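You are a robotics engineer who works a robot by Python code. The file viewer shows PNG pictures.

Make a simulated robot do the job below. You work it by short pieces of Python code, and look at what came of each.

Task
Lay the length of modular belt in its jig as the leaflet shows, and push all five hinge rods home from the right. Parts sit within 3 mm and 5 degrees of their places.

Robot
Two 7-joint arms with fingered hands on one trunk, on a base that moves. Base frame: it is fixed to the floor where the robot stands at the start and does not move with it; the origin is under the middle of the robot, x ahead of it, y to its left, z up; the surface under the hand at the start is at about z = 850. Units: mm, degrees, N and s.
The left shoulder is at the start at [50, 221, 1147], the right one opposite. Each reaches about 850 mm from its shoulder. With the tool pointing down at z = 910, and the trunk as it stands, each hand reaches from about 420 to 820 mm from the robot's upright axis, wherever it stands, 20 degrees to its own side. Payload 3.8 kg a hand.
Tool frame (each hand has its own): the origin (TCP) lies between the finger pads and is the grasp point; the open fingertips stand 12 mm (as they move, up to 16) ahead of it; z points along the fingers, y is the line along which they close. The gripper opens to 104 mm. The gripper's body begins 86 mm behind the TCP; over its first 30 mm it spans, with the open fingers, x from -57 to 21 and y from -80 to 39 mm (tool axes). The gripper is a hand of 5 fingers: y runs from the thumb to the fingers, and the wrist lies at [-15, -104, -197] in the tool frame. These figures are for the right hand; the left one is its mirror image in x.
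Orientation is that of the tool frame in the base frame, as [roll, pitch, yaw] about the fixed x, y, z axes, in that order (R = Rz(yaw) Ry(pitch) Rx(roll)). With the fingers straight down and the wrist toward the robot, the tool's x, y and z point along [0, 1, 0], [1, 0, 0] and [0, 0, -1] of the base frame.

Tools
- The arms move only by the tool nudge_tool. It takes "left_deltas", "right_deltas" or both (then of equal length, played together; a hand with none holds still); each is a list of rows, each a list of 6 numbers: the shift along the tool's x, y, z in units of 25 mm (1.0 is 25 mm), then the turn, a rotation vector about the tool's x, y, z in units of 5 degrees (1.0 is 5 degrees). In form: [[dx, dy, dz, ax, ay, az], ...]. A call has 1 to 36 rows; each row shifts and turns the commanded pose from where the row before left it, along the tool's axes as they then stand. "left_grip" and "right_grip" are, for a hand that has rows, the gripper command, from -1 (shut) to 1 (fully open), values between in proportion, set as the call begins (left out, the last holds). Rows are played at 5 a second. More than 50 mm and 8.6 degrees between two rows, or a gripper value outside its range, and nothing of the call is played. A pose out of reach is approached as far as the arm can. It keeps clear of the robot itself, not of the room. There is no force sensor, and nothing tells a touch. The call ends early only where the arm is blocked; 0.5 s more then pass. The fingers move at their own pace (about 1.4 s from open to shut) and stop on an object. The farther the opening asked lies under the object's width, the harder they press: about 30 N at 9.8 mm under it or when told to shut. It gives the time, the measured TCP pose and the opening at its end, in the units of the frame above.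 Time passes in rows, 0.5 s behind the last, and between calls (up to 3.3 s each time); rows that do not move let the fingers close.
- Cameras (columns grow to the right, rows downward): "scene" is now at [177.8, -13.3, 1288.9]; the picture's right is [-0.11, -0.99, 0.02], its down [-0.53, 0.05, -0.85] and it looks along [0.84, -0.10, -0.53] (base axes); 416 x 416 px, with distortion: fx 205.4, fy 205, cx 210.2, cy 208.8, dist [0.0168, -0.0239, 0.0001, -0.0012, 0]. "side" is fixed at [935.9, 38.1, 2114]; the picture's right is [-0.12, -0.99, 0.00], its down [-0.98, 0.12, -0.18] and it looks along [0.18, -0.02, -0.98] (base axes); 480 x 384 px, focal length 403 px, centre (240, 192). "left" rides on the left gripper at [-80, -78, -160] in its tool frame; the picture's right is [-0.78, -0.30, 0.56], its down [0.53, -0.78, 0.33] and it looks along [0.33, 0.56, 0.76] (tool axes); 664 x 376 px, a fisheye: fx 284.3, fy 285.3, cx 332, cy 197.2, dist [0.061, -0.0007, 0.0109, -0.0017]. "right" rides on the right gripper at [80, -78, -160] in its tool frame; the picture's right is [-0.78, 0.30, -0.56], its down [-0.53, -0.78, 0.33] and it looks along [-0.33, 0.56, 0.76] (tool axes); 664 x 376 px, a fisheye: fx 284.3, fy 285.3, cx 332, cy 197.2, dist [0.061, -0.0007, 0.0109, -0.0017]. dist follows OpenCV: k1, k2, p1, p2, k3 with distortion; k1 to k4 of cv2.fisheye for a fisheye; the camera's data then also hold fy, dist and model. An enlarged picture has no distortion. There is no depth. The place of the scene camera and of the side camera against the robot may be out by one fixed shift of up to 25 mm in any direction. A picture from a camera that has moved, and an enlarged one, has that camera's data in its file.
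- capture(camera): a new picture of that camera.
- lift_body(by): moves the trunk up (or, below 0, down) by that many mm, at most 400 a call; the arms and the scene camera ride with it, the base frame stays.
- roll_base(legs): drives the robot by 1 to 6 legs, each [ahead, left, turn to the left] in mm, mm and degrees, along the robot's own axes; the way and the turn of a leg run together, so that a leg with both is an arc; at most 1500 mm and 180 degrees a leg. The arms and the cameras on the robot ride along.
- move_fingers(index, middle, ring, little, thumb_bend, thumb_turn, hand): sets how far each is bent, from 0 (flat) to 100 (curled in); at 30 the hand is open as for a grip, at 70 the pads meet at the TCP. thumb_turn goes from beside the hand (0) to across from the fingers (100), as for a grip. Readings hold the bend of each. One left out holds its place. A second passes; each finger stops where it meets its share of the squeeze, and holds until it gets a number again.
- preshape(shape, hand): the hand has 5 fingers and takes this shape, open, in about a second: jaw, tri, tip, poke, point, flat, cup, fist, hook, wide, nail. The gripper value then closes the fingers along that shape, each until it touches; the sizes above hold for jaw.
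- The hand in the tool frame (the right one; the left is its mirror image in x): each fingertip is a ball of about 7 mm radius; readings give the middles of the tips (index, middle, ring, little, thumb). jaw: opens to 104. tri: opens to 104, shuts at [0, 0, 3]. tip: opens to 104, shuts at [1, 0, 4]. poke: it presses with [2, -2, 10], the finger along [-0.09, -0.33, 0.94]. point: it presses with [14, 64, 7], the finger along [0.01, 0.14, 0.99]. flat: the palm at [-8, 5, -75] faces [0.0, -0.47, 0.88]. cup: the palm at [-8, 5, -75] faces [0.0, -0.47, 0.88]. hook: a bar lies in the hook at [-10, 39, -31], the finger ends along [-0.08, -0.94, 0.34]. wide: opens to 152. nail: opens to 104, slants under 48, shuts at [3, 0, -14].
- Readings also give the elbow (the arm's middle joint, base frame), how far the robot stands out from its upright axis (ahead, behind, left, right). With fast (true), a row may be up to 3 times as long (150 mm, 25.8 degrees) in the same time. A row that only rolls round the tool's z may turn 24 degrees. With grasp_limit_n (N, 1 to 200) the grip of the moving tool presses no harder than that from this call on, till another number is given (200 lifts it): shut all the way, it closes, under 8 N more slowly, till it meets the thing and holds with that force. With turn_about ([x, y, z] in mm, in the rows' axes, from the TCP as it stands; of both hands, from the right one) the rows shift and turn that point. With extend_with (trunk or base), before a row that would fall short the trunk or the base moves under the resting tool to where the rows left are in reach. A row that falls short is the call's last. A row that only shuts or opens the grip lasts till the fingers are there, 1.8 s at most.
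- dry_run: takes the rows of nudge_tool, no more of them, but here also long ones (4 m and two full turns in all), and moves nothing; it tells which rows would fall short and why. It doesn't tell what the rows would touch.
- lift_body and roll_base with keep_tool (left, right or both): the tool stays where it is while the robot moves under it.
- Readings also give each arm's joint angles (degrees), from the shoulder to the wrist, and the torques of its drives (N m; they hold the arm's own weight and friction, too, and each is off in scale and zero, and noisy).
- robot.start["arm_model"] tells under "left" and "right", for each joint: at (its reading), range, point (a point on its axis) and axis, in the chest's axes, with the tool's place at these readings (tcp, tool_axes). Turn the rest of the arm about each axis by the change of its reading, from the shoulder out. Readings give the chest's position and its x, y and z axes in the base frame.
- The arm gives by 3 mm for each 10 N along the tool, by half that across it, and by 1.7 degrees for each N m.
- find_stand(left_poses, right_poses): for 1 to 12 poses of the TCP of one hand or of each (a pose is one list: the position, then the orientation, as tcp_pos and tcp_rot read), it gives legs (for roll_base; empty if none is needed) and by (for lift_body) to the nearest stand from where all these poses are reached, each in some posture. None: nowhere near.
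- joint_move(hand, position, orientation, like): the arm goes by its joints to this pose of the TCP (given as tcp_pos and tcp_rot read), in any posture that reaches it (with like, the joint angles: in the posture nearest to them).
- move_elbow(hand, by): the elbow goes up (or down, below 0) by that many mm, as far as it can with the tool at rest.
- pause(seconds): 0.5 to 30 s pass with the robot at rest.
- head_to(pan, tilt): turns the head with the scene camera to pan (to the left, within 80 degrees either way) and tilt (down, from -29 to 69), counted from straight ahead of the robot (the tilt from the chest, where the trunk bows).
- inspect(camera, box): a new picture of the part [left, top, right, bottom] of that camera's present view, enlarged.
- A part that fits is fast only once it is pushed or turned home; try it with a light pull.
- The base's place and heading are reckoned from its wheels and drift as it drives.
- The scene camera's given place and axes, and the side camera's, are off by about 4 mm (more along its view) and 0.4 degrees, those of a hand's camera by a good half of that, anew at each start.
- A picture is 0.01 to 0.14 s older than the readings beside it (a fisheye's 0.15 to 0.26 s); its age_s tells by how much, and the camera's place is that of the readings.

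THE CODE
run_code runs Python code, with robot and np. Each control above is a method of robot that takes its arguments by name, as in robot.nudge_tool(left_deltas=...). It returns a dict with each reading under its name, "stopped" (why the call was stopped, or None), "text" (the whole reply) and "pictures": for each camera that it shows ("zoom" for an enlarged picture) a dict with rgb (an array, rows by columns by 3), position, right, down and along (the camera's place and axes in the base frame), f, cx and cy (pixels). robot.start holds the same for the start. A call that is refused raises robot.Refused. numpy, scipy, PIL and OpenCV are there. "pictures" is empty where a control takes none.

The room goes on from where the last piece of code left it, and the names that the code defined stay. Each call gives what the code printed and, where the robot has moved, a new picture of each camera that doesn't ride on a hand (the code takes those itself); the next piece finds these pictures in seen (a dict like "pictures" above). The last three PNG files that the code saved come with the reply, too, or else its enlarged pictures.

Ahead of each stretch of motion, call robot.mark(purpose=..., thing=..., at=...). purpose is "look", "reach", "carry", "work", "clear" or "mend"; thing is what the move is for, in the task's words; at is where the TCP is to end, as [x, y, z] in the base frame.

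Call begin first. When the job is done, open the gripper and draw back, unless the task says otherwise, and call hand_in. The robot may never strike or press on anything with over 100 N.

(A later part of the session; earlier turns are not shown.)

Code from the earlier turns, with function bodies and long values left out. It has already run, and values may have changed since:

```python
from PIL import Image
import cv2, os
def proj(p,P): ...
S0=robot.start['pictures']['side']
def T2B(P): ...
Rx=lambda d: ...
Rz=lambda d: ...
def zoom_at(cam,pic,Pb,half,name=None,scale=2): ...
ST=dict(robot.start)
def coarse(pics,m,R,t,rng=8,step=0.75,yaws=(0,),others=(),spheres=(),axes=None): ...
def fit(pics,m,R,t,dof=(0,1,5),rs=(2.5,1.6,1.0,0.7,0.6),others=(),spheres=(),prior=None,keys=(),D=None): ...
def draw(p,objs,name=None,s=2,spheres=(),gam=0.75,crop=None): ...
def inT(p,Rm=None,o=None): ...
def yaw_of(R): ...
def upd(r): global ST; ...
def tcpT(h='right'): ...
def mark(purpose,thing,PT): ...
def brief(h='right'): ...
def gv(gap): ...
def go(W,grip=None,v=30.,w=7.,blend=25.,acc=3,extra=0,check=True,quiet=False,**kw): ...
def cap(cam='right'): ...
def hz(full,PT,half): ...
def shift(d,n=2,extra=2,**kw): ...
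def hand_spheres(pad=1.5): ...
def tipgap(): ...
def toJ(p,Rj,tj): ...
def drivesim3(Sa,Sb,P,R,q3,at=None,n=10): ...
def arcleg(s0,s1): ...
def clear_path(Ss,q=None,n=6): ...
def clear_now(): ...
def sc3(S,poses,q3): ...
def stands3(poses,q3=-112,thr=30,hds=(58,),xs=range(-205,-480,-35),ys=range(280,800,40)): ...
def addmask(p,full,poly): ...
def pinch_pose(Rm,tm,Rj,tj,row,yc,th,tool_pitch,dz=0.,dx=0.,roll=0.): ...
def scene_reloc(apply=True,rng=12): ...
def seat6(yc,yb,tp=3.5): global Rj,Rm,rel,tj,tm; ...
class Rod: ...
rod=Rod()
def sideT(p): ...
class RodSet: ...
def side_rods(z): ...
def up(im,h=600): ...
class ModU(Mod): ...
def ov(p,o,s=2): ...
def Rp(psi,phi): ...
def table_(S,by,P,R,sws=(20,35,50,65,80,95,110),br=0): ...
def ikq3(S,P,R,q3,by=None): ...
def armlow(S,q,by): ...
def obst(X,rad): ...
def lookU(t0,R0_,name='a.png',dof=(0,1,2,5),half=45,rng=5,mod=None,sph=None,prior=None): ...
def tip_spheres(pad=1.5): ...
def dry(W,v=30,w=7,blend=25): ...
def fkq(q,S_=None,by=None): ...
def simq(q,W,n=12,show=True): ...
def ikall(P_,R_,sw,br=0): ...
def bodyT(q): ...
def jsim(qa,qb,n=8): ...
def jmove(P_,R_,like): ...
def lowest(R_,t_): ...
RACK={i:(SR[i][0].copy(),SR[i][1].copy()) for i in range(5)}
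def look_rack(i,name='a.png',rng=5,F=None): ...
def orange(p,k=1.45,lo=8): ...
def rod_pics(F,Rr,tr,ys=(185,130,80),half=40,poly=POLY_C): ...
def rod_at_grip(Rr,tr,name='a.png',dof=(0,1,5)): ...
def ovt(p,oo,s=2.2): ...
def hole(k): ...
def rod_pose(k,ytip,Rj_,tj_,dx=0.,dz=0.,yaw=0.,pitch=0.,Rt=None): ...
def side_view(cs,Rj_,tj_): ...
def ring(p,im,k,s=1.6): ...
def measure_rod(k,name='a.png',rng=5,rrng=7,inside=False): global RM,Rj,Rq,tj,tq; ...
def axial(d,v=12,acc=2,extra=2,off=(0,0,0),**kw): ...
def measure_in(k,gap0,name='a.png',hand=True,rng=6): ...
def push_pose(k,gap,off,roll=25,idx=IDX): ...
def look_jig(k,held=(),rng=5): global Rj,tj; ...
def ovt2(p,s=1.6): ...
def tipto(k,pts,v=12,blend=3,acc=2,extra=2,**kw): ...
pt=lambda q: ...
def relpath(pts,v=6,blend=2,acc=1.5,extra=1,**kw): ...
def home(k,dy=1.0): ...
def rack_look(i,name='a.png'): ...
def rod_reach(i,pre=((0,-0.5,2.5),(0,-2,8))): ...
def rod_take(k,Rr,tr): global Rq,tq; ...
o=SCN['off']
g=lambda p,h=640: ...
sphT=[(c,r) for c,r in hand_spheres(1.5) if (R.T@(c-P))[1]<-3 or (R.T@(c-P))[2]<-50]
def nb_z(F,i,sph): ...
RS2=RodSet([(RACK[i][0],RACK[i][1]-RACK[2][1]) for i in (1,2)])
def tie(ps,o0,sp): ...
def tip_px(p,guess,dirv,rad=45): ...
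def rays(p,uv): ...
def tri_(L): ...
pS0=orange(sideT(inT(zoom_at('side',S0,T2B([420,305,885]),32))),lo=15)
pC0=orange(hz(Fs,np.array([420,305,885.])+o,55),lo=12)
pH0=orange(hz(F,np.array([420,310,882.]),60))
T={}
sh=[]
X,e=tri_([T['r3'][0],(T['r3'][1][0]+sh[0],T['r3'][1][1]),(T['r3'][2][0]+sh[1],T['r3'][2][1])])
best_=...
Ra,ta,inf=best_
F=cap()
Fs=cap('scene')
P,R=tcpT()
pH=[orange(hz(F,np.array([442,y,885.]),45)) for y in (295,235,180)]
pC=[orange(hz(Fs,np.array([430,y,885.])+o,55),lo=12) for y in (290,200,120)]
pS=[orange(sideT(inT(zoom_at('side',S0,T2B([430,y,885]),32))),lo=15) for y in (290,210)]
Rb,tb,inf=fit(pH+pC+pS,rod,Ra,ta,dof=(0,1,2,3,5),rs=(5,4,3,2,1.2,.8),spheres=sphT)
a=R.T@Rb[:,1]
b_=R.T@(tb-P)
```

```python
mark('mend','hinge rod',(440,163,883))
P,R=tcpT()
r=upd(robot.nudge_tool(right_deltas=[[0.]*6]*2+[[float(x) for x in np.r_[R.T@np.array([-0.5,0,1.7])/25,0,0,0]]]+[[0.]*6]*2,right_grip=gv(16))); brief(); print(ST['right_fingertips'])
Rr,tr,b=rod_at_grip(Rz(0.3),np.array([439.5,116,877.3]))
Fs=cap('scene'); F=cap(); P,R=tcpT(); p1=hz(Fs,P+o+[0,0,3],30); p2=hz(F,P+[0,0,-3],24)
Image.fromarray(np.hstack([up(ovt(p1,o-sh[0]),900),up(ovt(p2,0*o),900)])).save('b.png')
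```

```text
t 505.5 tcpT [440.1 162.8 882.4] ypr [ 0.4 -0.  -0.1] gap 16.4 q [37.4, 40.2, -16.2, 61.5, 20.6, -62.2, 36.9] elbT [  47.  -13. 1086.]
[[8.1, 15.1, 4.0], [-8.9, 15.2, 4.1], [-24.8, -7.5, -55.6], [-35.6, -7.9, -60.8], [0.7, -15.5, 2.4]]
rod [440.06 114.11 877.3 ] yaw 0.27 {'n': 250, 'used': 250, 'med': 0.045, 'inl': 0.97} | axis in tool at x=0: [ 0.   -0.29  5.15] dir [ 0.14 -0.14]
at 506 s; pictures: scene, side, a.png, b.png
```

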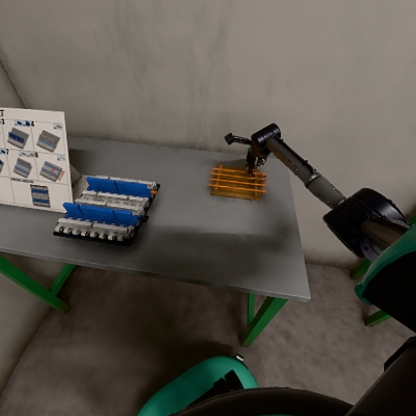

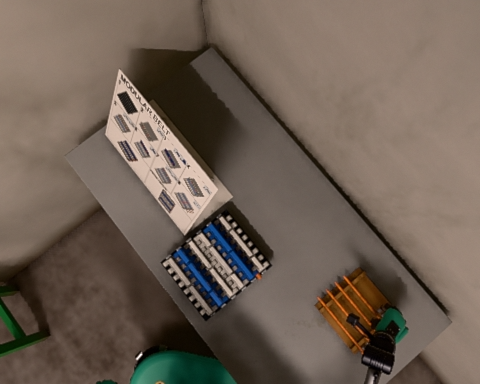

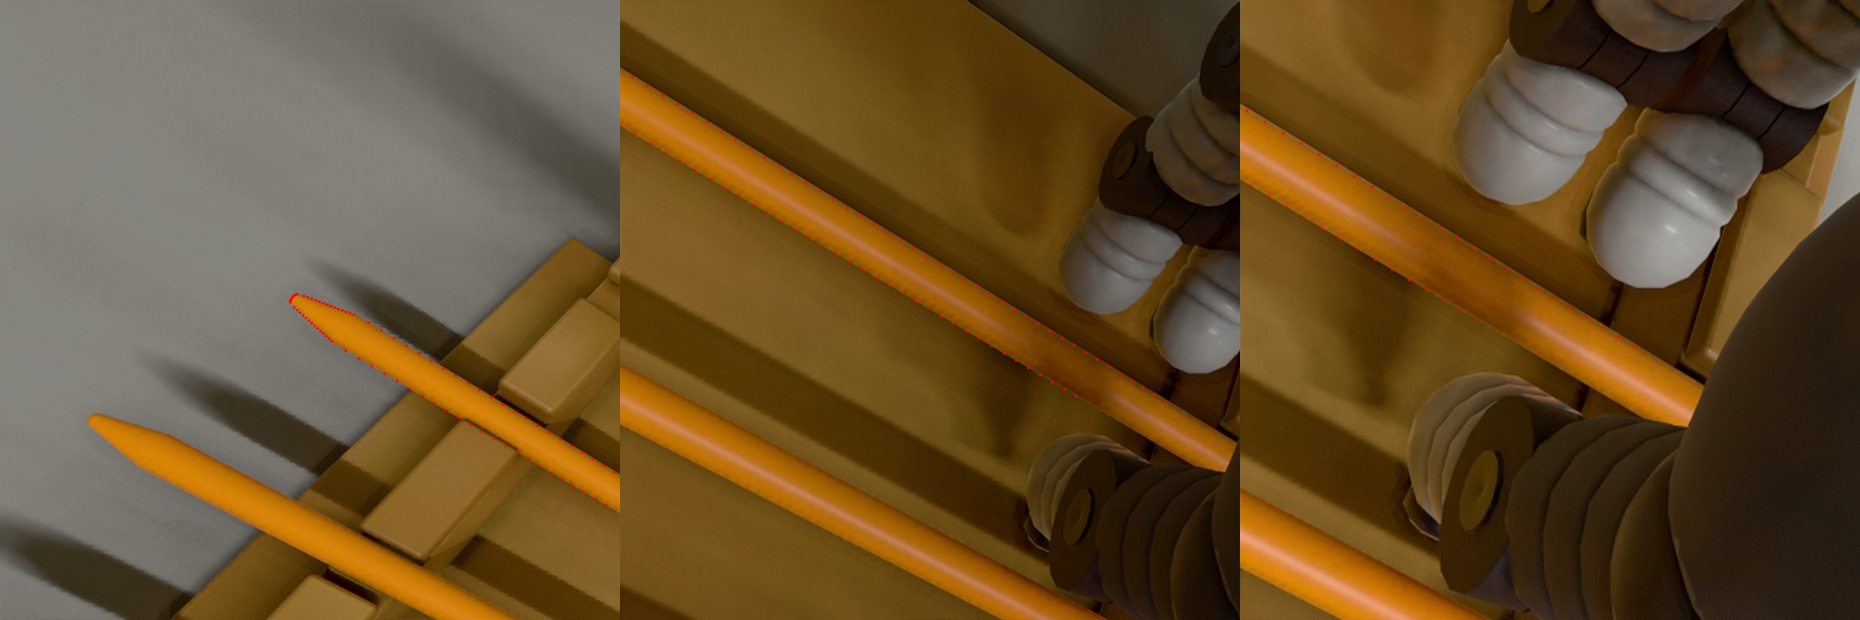

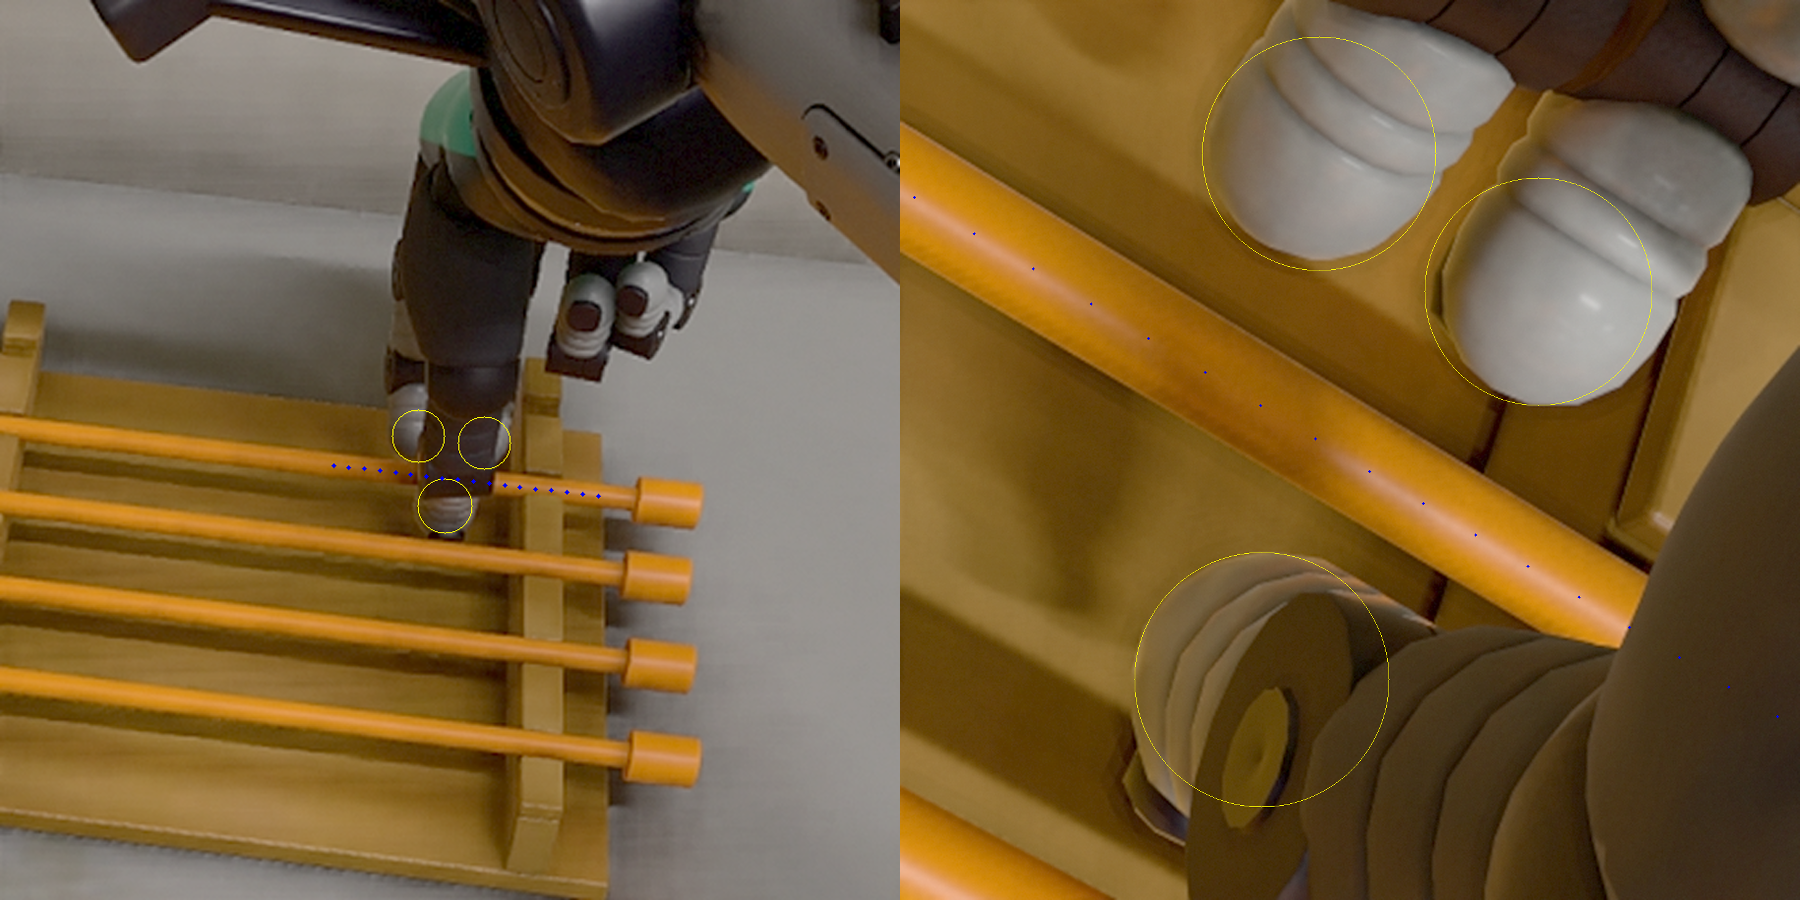

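```python
r=upd(robot.nudge_tool(right_deltas=[[0.]*6]*3,right_grip=gv(2.0),grasp_limit_n=12)); print(ST['right_finger_gap'],ST['right_fingertips'],ST['right_bend'],tipgap())
Rr,tr,b=rod_at_grip(Rr,tr)
Fs=cap('scene'); F=cap(); P,R=tcpT(); p1=hz(Fs,P+o+[0,0,3],30); p2=hz(F,P+[0,0,-3],24)
Image.fromarray(np.hstack([up(ovt(p1,o-sh[0]),900),up(ovt(p2,0*o),900)])).save('a.png')
```

```text
0.0 [[7.6, 7.1, 3.3], [-9.0, 7.2, 3.2], [-24.4, -7.4, -61.9], [-35.9, -6.3, -67.7], [-0.2, -2.0, 1.0]] [70.0, 70.0, 99.0, 100.0, 71.0, 100.0] 9.15
rod [440.91 115.37 877.3 ] yaw 0.12 {'n': 235, 'used': 235, 'med': 0.066, 'inl': 0.98} | axis in tool at x=0: [ 0.    1.   10.41] dir [0.24 0.  ]
at 507 s; pictures: scene, side, a.png
```

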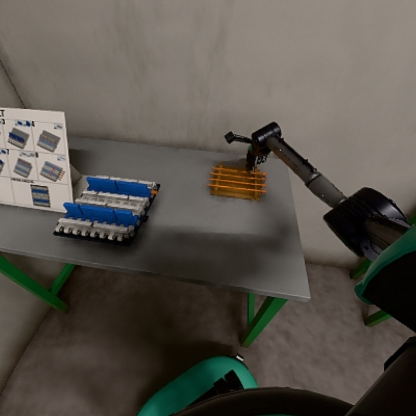

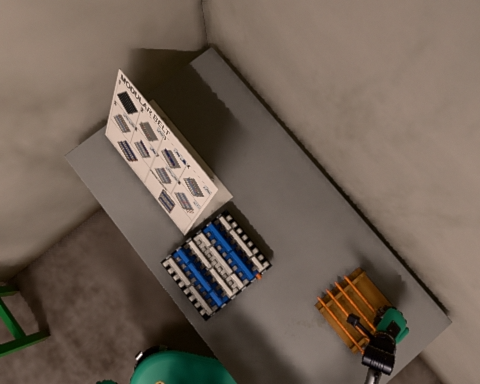

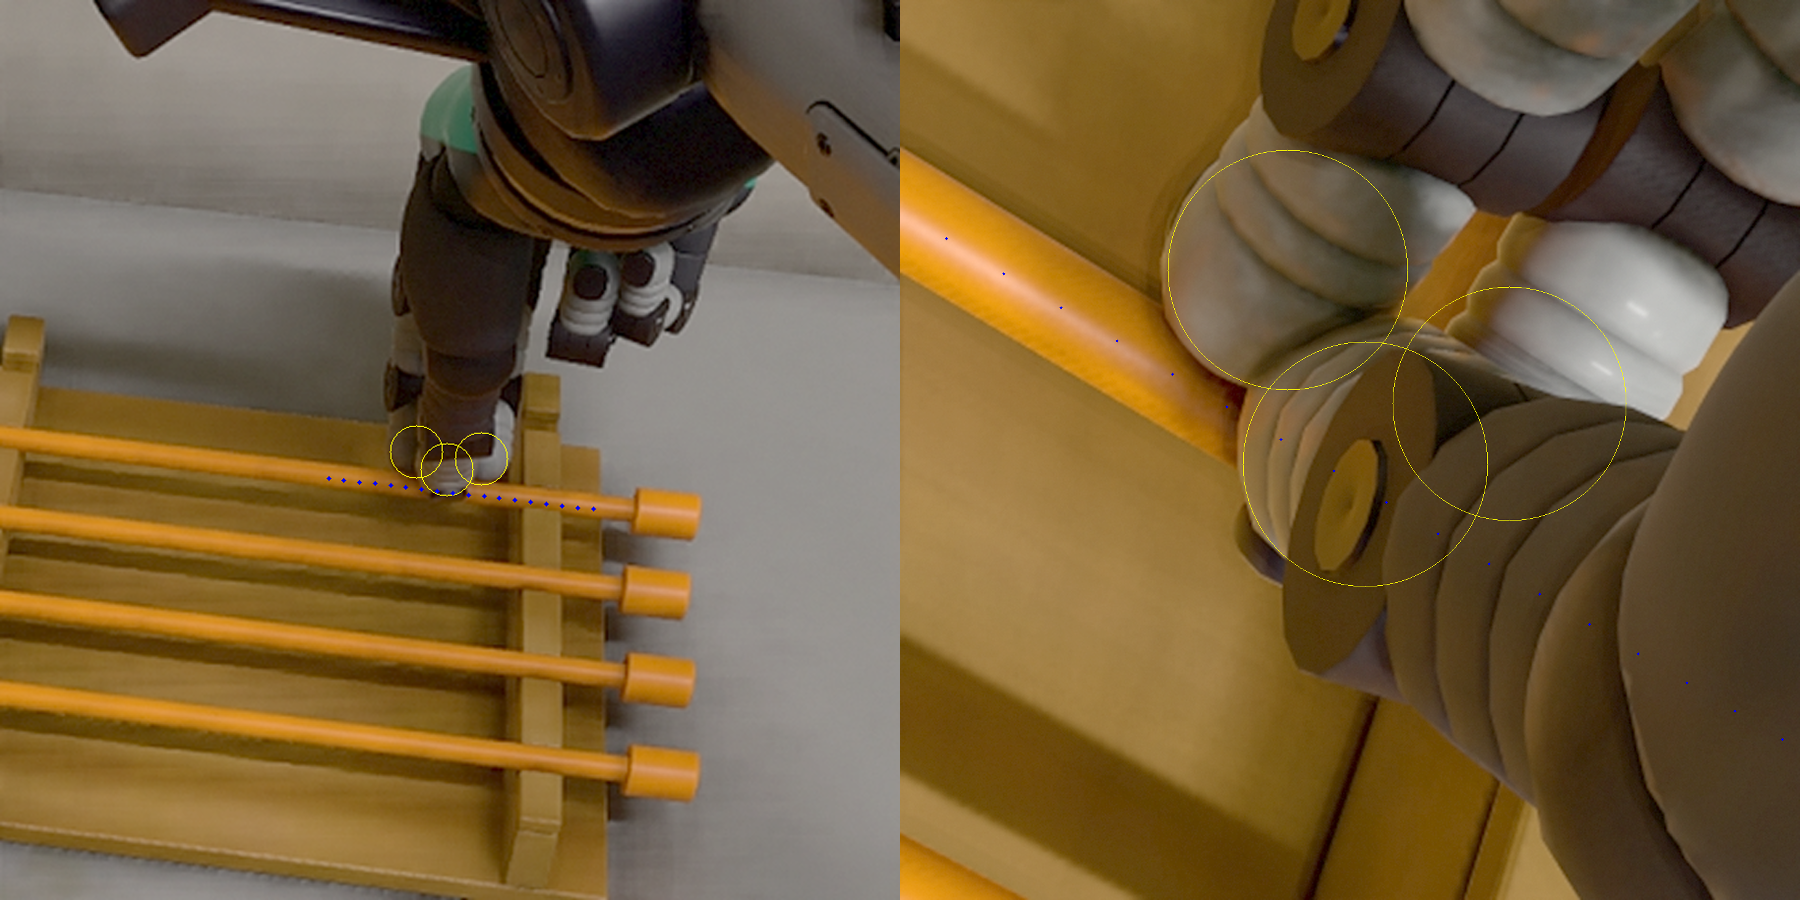

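```python
P,R=tcpT()
r=upd(robot.nudge_tool(right_deltas=[[0.]*6]*2+[[float(x) for x in np.r_[R.T@np.array([0.3,0,-0.6])/25,0,0,0]]]+[[0.]*6]*2,right_grip=gv(14))); brief(); print(ST['right_fingertips'],ST['right_bend'])
Rr,tr,b=rod_at_grip(Rz(0.3),np.array([440,115,878.4]))
Fs=cap('scene'); F=cap(); P,R=tcpT(); p1=hz(Fs,P+o+[0,0,3],30); p2=hz(F,P+[0,0,-3],24)
Image.fromarray(np.hstack([up(ovt(p1,o-sh[0]),900),up(ovt(p2,0*o),900)])).save('a.png')
```

```text
t 509.2 tcpT [439.9 163.6 883.6] ypr [ 0.4 -0.1 -0.2] gap 14.5 q [37.4, 40.2, -16.2, 61.5, 20.6, -62.2, 36.9] elbT [  47.  -13. 1086.]
[[8.2, 14.2, 4.7], [-8.4, 14.2, 4.0], [-24.8, -7.4, -54.9], [-36.8, -8.7, -60.8], [0.2, -15.0, 2.7]] [64.0, 64.0, 95.0, 96.0, 65.0, 100.0]
rod [441.19 114.61 878.4 ] yaw 0.12 {'n': 252, 'used': 252, 'med': 0.065, 'inl': 0.99} | axis in tool at x=0: [0.   1.16 5.16] dir [ 0.28 -0.19]
at 509 s; pictures: scene, side, a.png
```

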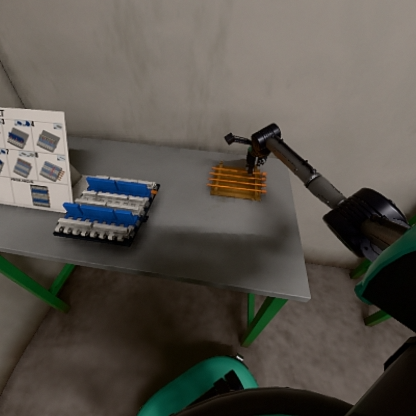

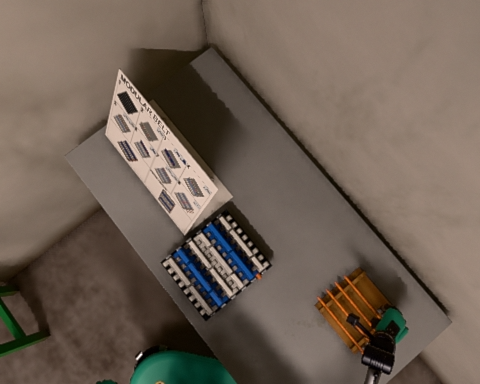

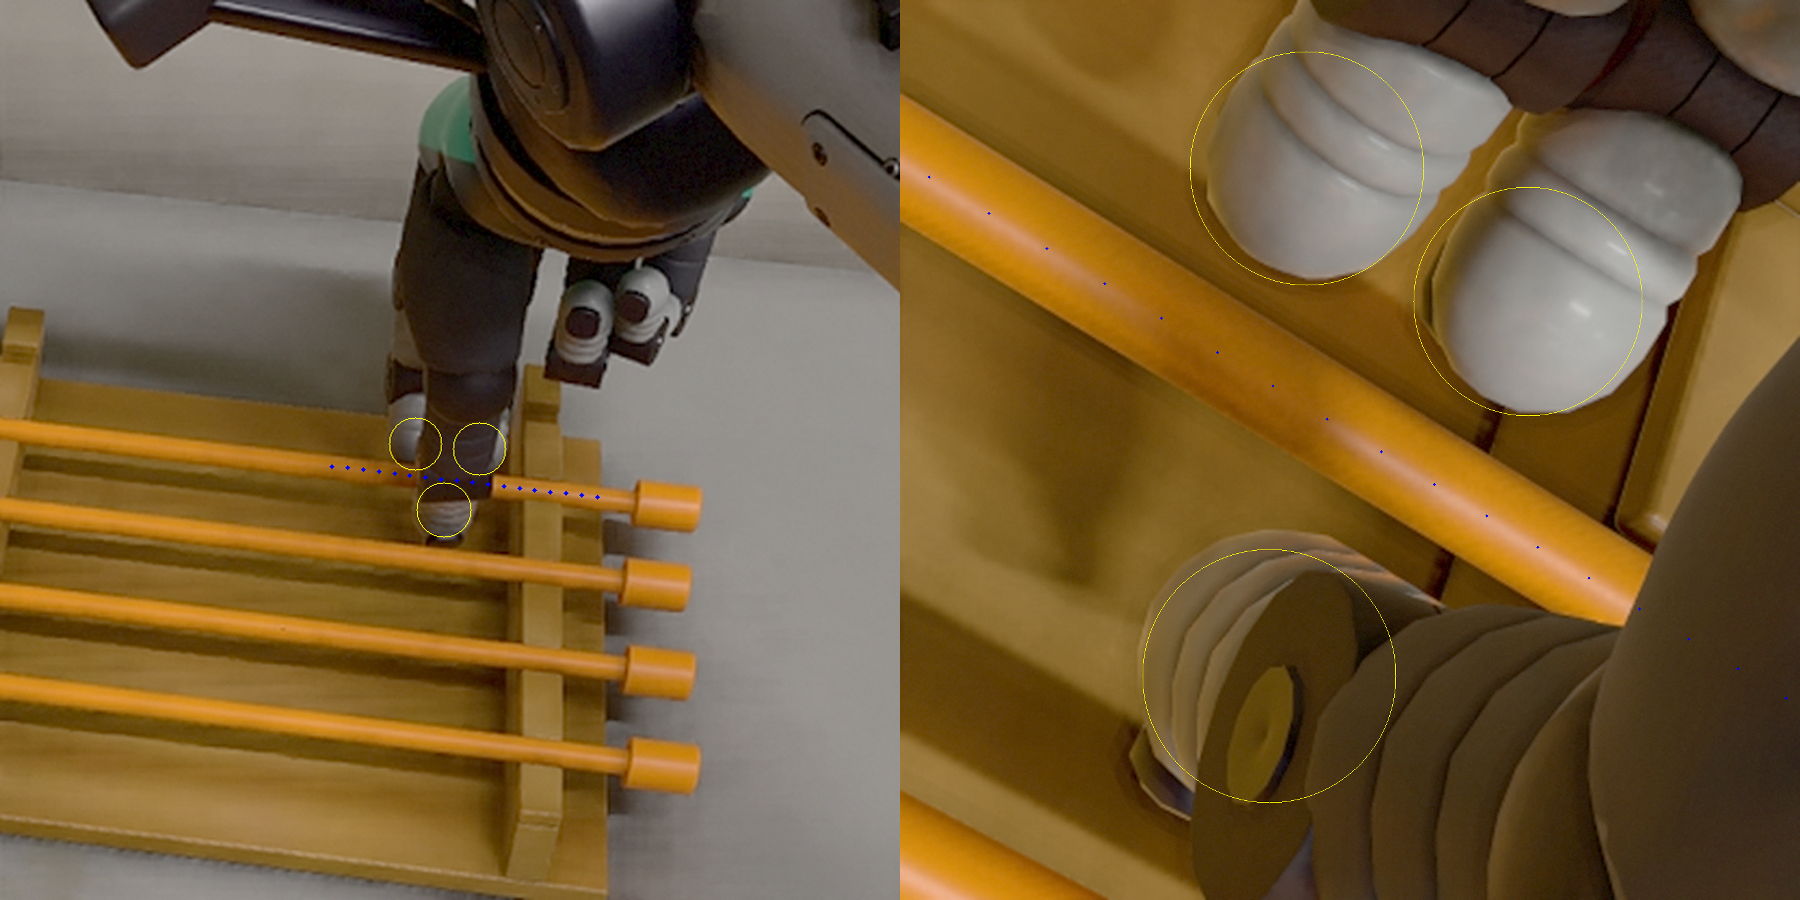

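```python
for nm,q in (('try1',[48.0,35.9,-16.7,44.5,19.5,-56.4,29.9]),('try2',[37.5,40.0,-16.3,60.9,20.5,-61.8,36.8]),('try2b',[37.6,40.0,-16.3,60.9,20.5,-61.9,36.8]),('try3',[37.4,40.2,-16.2,61.5,20.6,-62.2,36.9]),('hover1',[48.4,38.3,-16.1,50.8,20.8,-62.7,29.8]),('hover2',[38.4,41.2,-15.9,63.8,21.6,-65.8,36.5])):
    print(nm,fkq(np.array(q))[0].round(1))
print(ST['chest position'],ST['chest axes'])
F=cap(); P,R=tcpT()
for i in (2,1,0):
    Ri,ti=RACK[i]; ti=np.array([ti[0],116.5,877.5]); po=[orange(hz(F,ti+Ri@[0,y,0],36)) for y in (185,100,-3)]; spT=hand_spheres(0.5)
    R1,t1=coarse(po,rod,Ri,ti,rng=5,step=.6,spheres=spT,axes=np.array([[1.,0,0],[0,.6,0]])); R1,t1,info=fit(po,rod,R1,t1,dof=(0,1,2,5),rs=(3,2,1.4,1,.7,.5),spheres=spT)
    print(i,t1.round(2),'below TCP %.2f'%(P[2]-t1[2]),info)
    if i==1: Image.fromarray(np.hstack([up(draw(p,[(rod,R1,t1)],None,1.3,spheres=spT),600) for p in po])).save('a.png')
Image.fromarray(up((255*(F['rgb']/255.)**0.7).astype(np.uint8),800)).save('b.png')
```

```text
try1 [476.1 161.9 882.1]
try2 [441.9 162.4 880.1]
try2b [442.1 162.6 880.9]
try3 [441.5 162.7 883. ]
hover1 [476.5 161.3 923.8]
hover2 [440.6 163.5 904.6]
[334.0, 341.9, 1257.5] [[0.9385, -0.3423, -0.0448], [0.3427, 0.9394, 0.0001], [0.042, -0.0154, 0.999]]
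2 [407.8  117.83 878.88] below TCP 4.67 {'n': 196, 'used': 196, 'med': 0.084, 'inl': 1.0}
1 [373.71 117.56 878.97] below TCP 4.59 {'n': 244, 'used': 244, 'med': 0.116, 'inl': 1.0}
0 [340.39 114.77 883.99] below TCP -0.43 {'n': 270, 'used': 270, 'med': 0.124, 'inl': 0.8}
at 509 s; pictures: a.png, b.png
```

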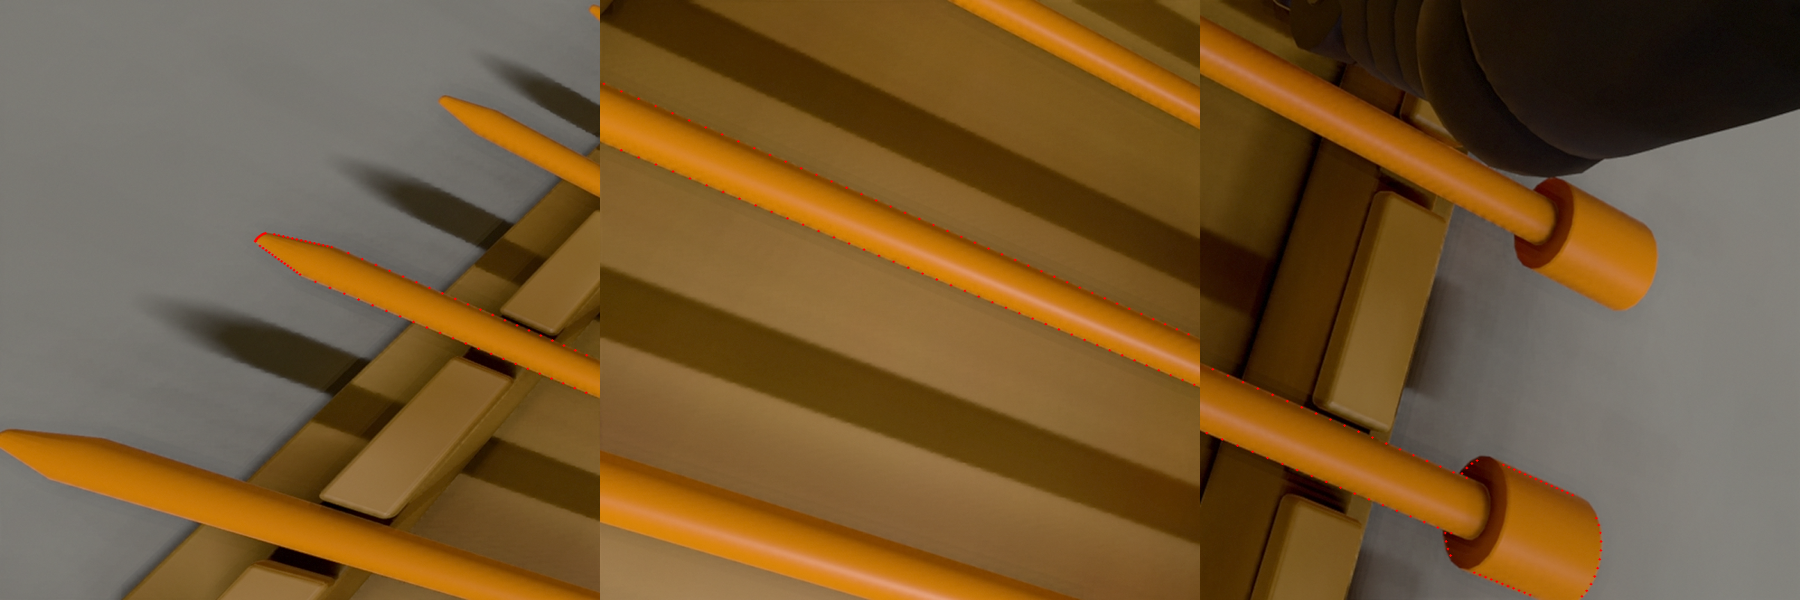

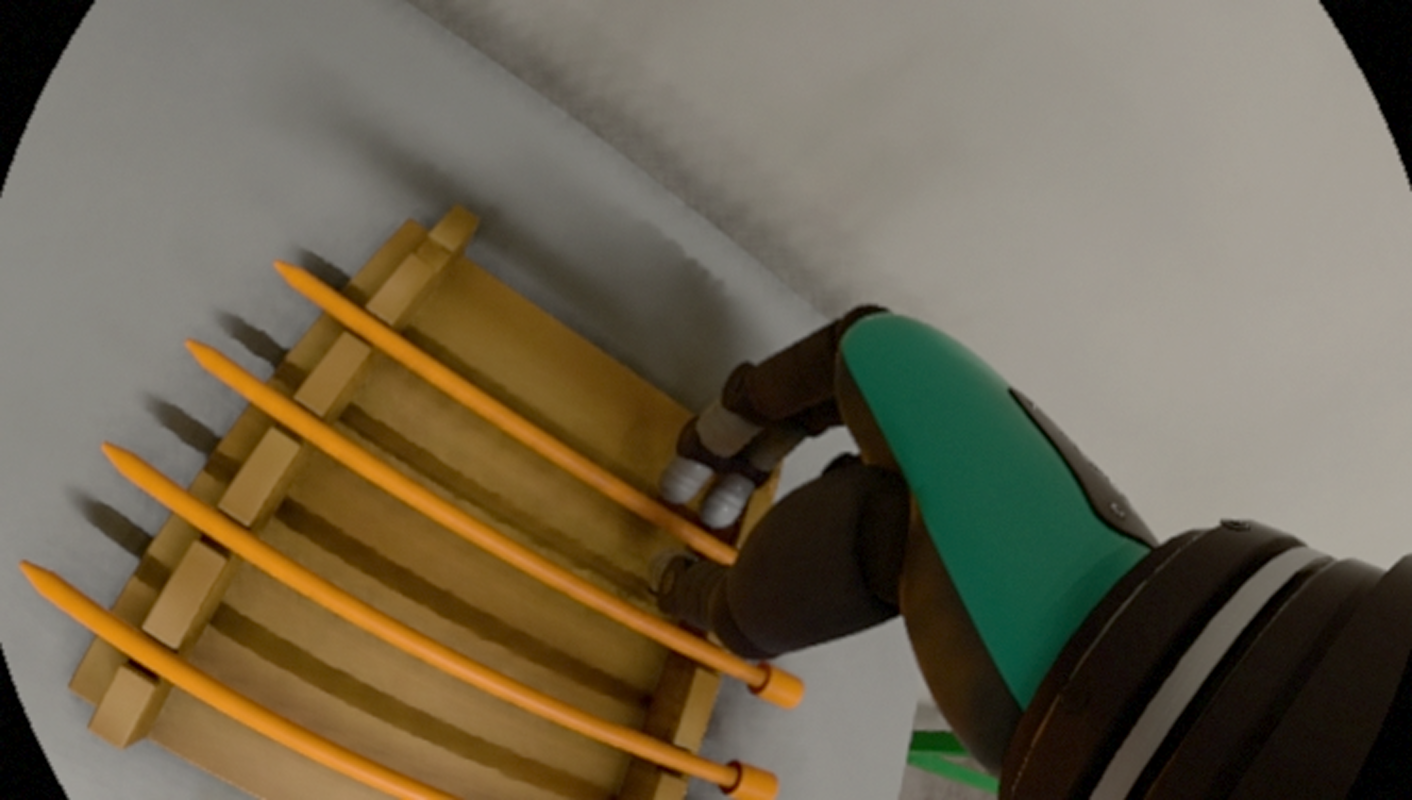

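```python
def depth(i,nbs,name=None):
    "rod i in the tool frame; its height from the neighbours' length"
    F=cap(); P,R=tcpT(); spT=hand_spheres(0.5); zs=[]
    for j in nbs:
        Ri,ti=RACK[j]; ti=np.array([ti[0],116.5,877.8]); po=[orange(hz(F,ti+Ri@[0,y,0],36)) for y in (185,100,-3)]
        R1,t1=coarse(po,rod,Ri,ti,rng=5,step=.6,spheres=spT,axes=np.array([[1.,0,0],[0,.6,0]])); R1,t1,info=fit(po,rod,R1,t1,dof=(0,1,2,5),rs=(3,2,1.4,1,.7,.5),spheres=spT)
        print('  nb',j,t1.round(2),'below TCP %.2f'%(P[2]-t1[2]),info); zs.append(t1[2]); RACK[j]=(R1,t1)
    Ri,ti=RACK[i]; R1,t1,b=rod_at_grip(Ri,np.array([ti[0],ti[1],np.mean(zs)]),name=name); RACK[i]=(R1,t1); print('  FK',fkq(np.array(ST['right_joint angles']))[0].round(1)); return R1,t1,b
RACK[3]=(Rr,tr)
shift([1.0,0,-1.0],n=1,extra=2)
Rr,tr,b=depth(3,(2,1))
```

```text
t 509.9 tcpT [440.7 163.4 880.9] ypr [ 0.3 -0.1 -0.1] gap 14.5 q [37.7, 40.0, -16.3, 60.8, 20.5, -61.9, 36.7] elbT [  48.  -11. 1086.]
  nb 2 [407.17 117.51 877.32] below TCP 3.62 {'n': 207, 'used': 206, 'med': 0.087, 'inl': 1.0}
  nb 1 [373.17 117.32 877.31] below TCP 3.63 {'n': 236, 'used': 235, 'med': 0.111, 'inl': 0.97}
rod [440.31 114.07 877.32] yaw 0.05 {'n': 248, 'used': 248, 'med': 0.063, 'inl': 0.98} | axis in tool at x=0: [ 0.   -0.47  3.63] dir [ 0.3  -0.11]
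  FK [442.6 162.3 881.4]
at 510 s; pictures: scene, side, 2823_zoom.png, 2824_zoom.png, 2825_zoom.png
```

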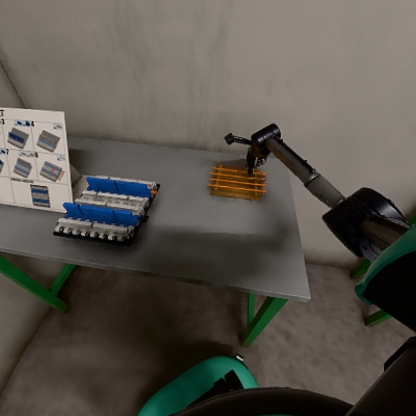

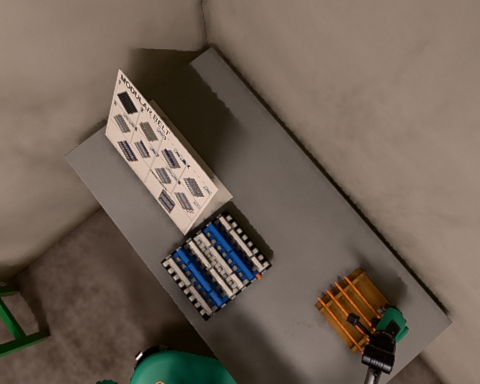

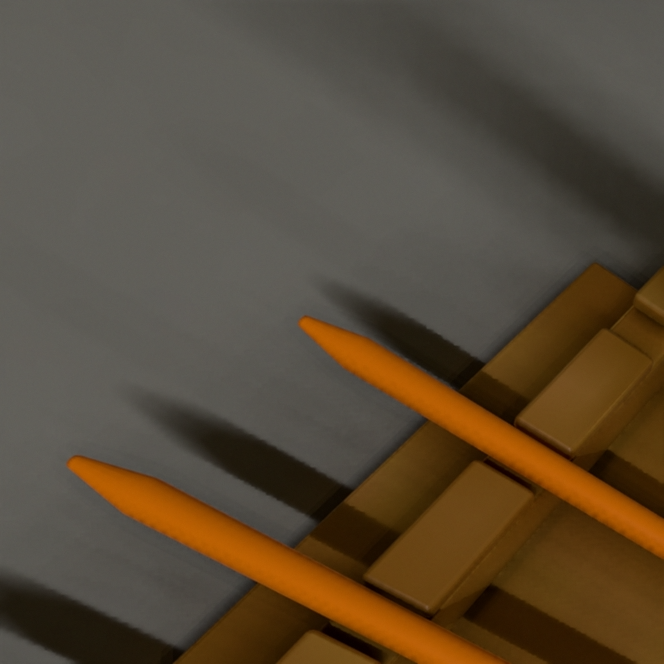

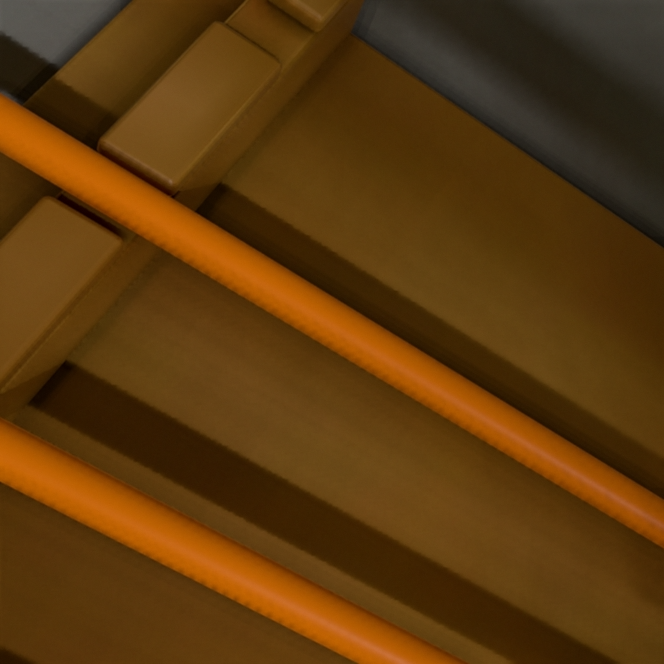

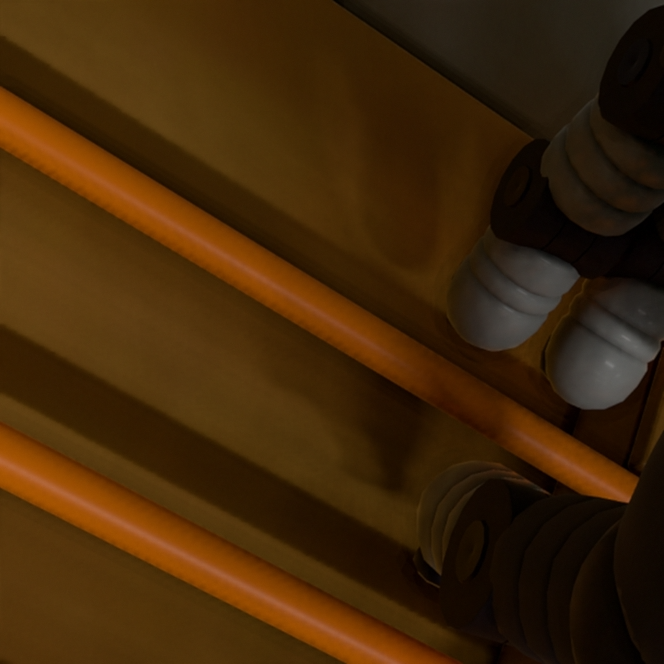

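```python
r=upd(robot.move_fingers(hand='right',index=69.3,middle=69.3,thumb_bend=69.0)); print(r.get('stopped'),ST['right_finger_gap'],ST['right_fingertips'],ST['right_bend'],tipgap()); brief()
Rr,tr,b=rod_at_grip(Rr,tr)
Fs=cap('scene'); F=cap(); P,R=tcpT(); p1=hz(Fs,P+o+[0,0,3],30); p2=hz(F,P+[0,0,-3],24)
Image.fromarray(np.hstack([up(ovt(p1,o-sh[0]),900),up(ovt(p2,0*o),900)])).save('a.png')
```

```text
None 4.1 [[4.2, 7.2, 4.4], [-11.1, 7.5, 3.8], [-24.8, -7.4, -54.9], [-36.8, -8.7, -60.8], [0.2, -11.1, 2.7]] [69.0, 69.0, 95.0, 96.0, 68.0, 100.0] 18.45
t 511.2 tcpT [440.7 163.5 880.8] ypr [ 0.4 -0.1 -0.1] gap 4.1 q [37.7, 40.0, -16.3, 60.8, 20.5, -61.9, 36.7] elbT [  48.  -11. 1086.]
rod [439.85 114.11 877.32] yaw -0.5 {'n': 236, 'used': 236, 'med': 0.043, 'inl': 0.97} | axis in tool at x=0: [ 0.   -0.46  3.52] dir [ 0.86 -0.11]
at 511 s; pictures: scene, side, a.png
```

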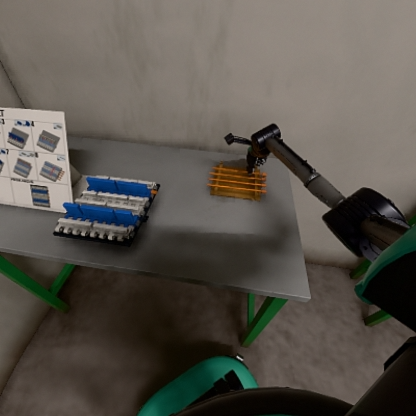

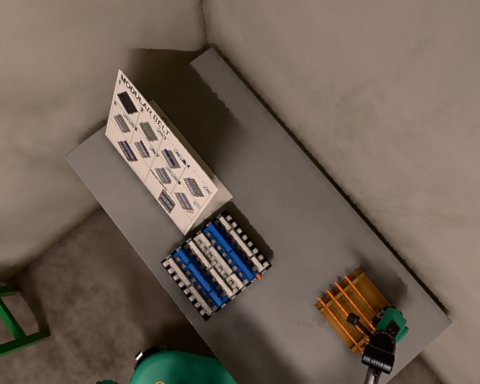

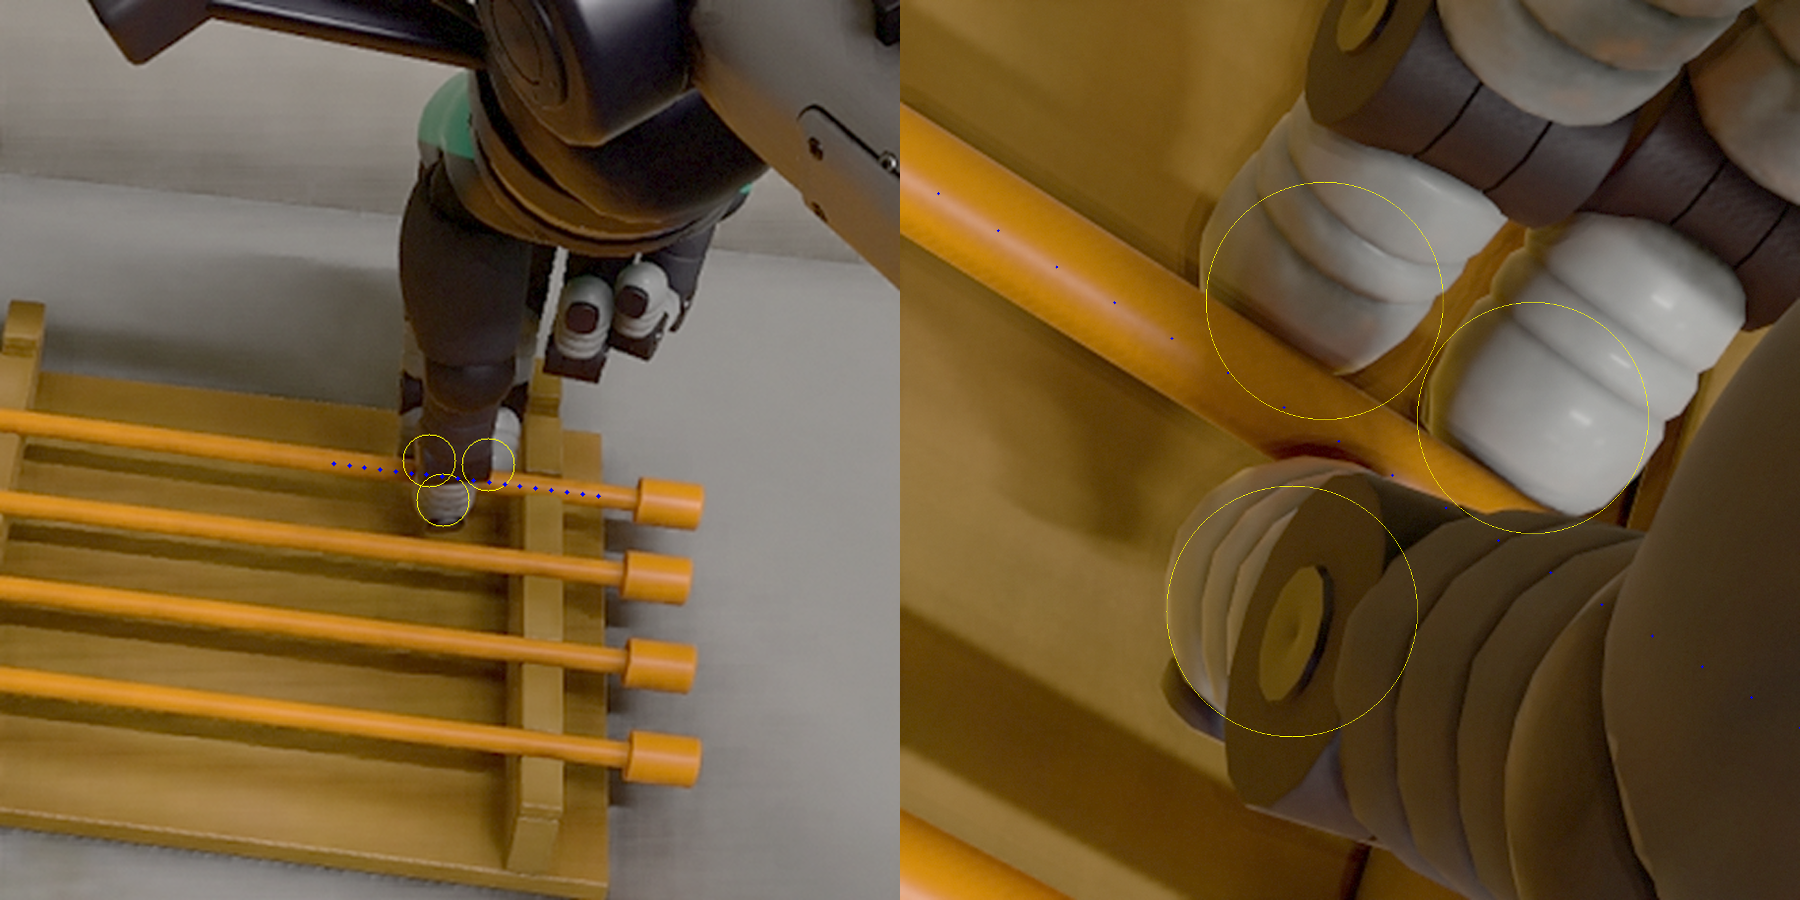

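```python
P,R=tcpT(); Rq,tq=R.T@Rr,R.T@(tr-P); mark('carry','hinge rod (hinge 4)',(203,445,906))
go([(P+[0,0,16],R)],v=8,acc=2,extra=2); print(ST['right_finger_gap'],ST['right_fingertips'],tipgap())
P,R=tcpT(); Rr,tr,b=rod_at_grip(R@Rq,R@tq+P,name=None)
Fs=cap('scene'); F=cap(); p1=hz(Fs,P+o+[0,50,0],115); p2=hz(F,P+[0,0,-3],24)
Image.fromarray(np.hstack([up(draw(dict(p1,position=p1['position']-o+sh[0]),[(rod,Rr,tr)],None,2.2,gam=.6),900),up(ovt(p2,0*o),900)])).save('a.png')
```

```text
t 512.5 tcpT [441.2 163.2 896.6] ypr [ 0.4 -0.1 -0.1] gap 3.8 q [37.6, 40.9, -15.7, 63.1, 21.1, -64.1, 36.6] elbT [  49.  -13. 1088.]
3.8 [[5.6, 7.8, 3.5], [-10.7, 7.9, 3.8], [-24.8, -7.4, -54.9], [-36.8, -8.7, -60.8], [-0.4, -9.9, 3.3]] 17.75
rod [  362.99 -6690.7    893.11] yaw -0.59 {'n': 0} | axis in tool at x=0: [ 0.   -7.5   4.26] dir [ 0.96 -0.11]
at 513 s; pictures: scene, side, a.png
```

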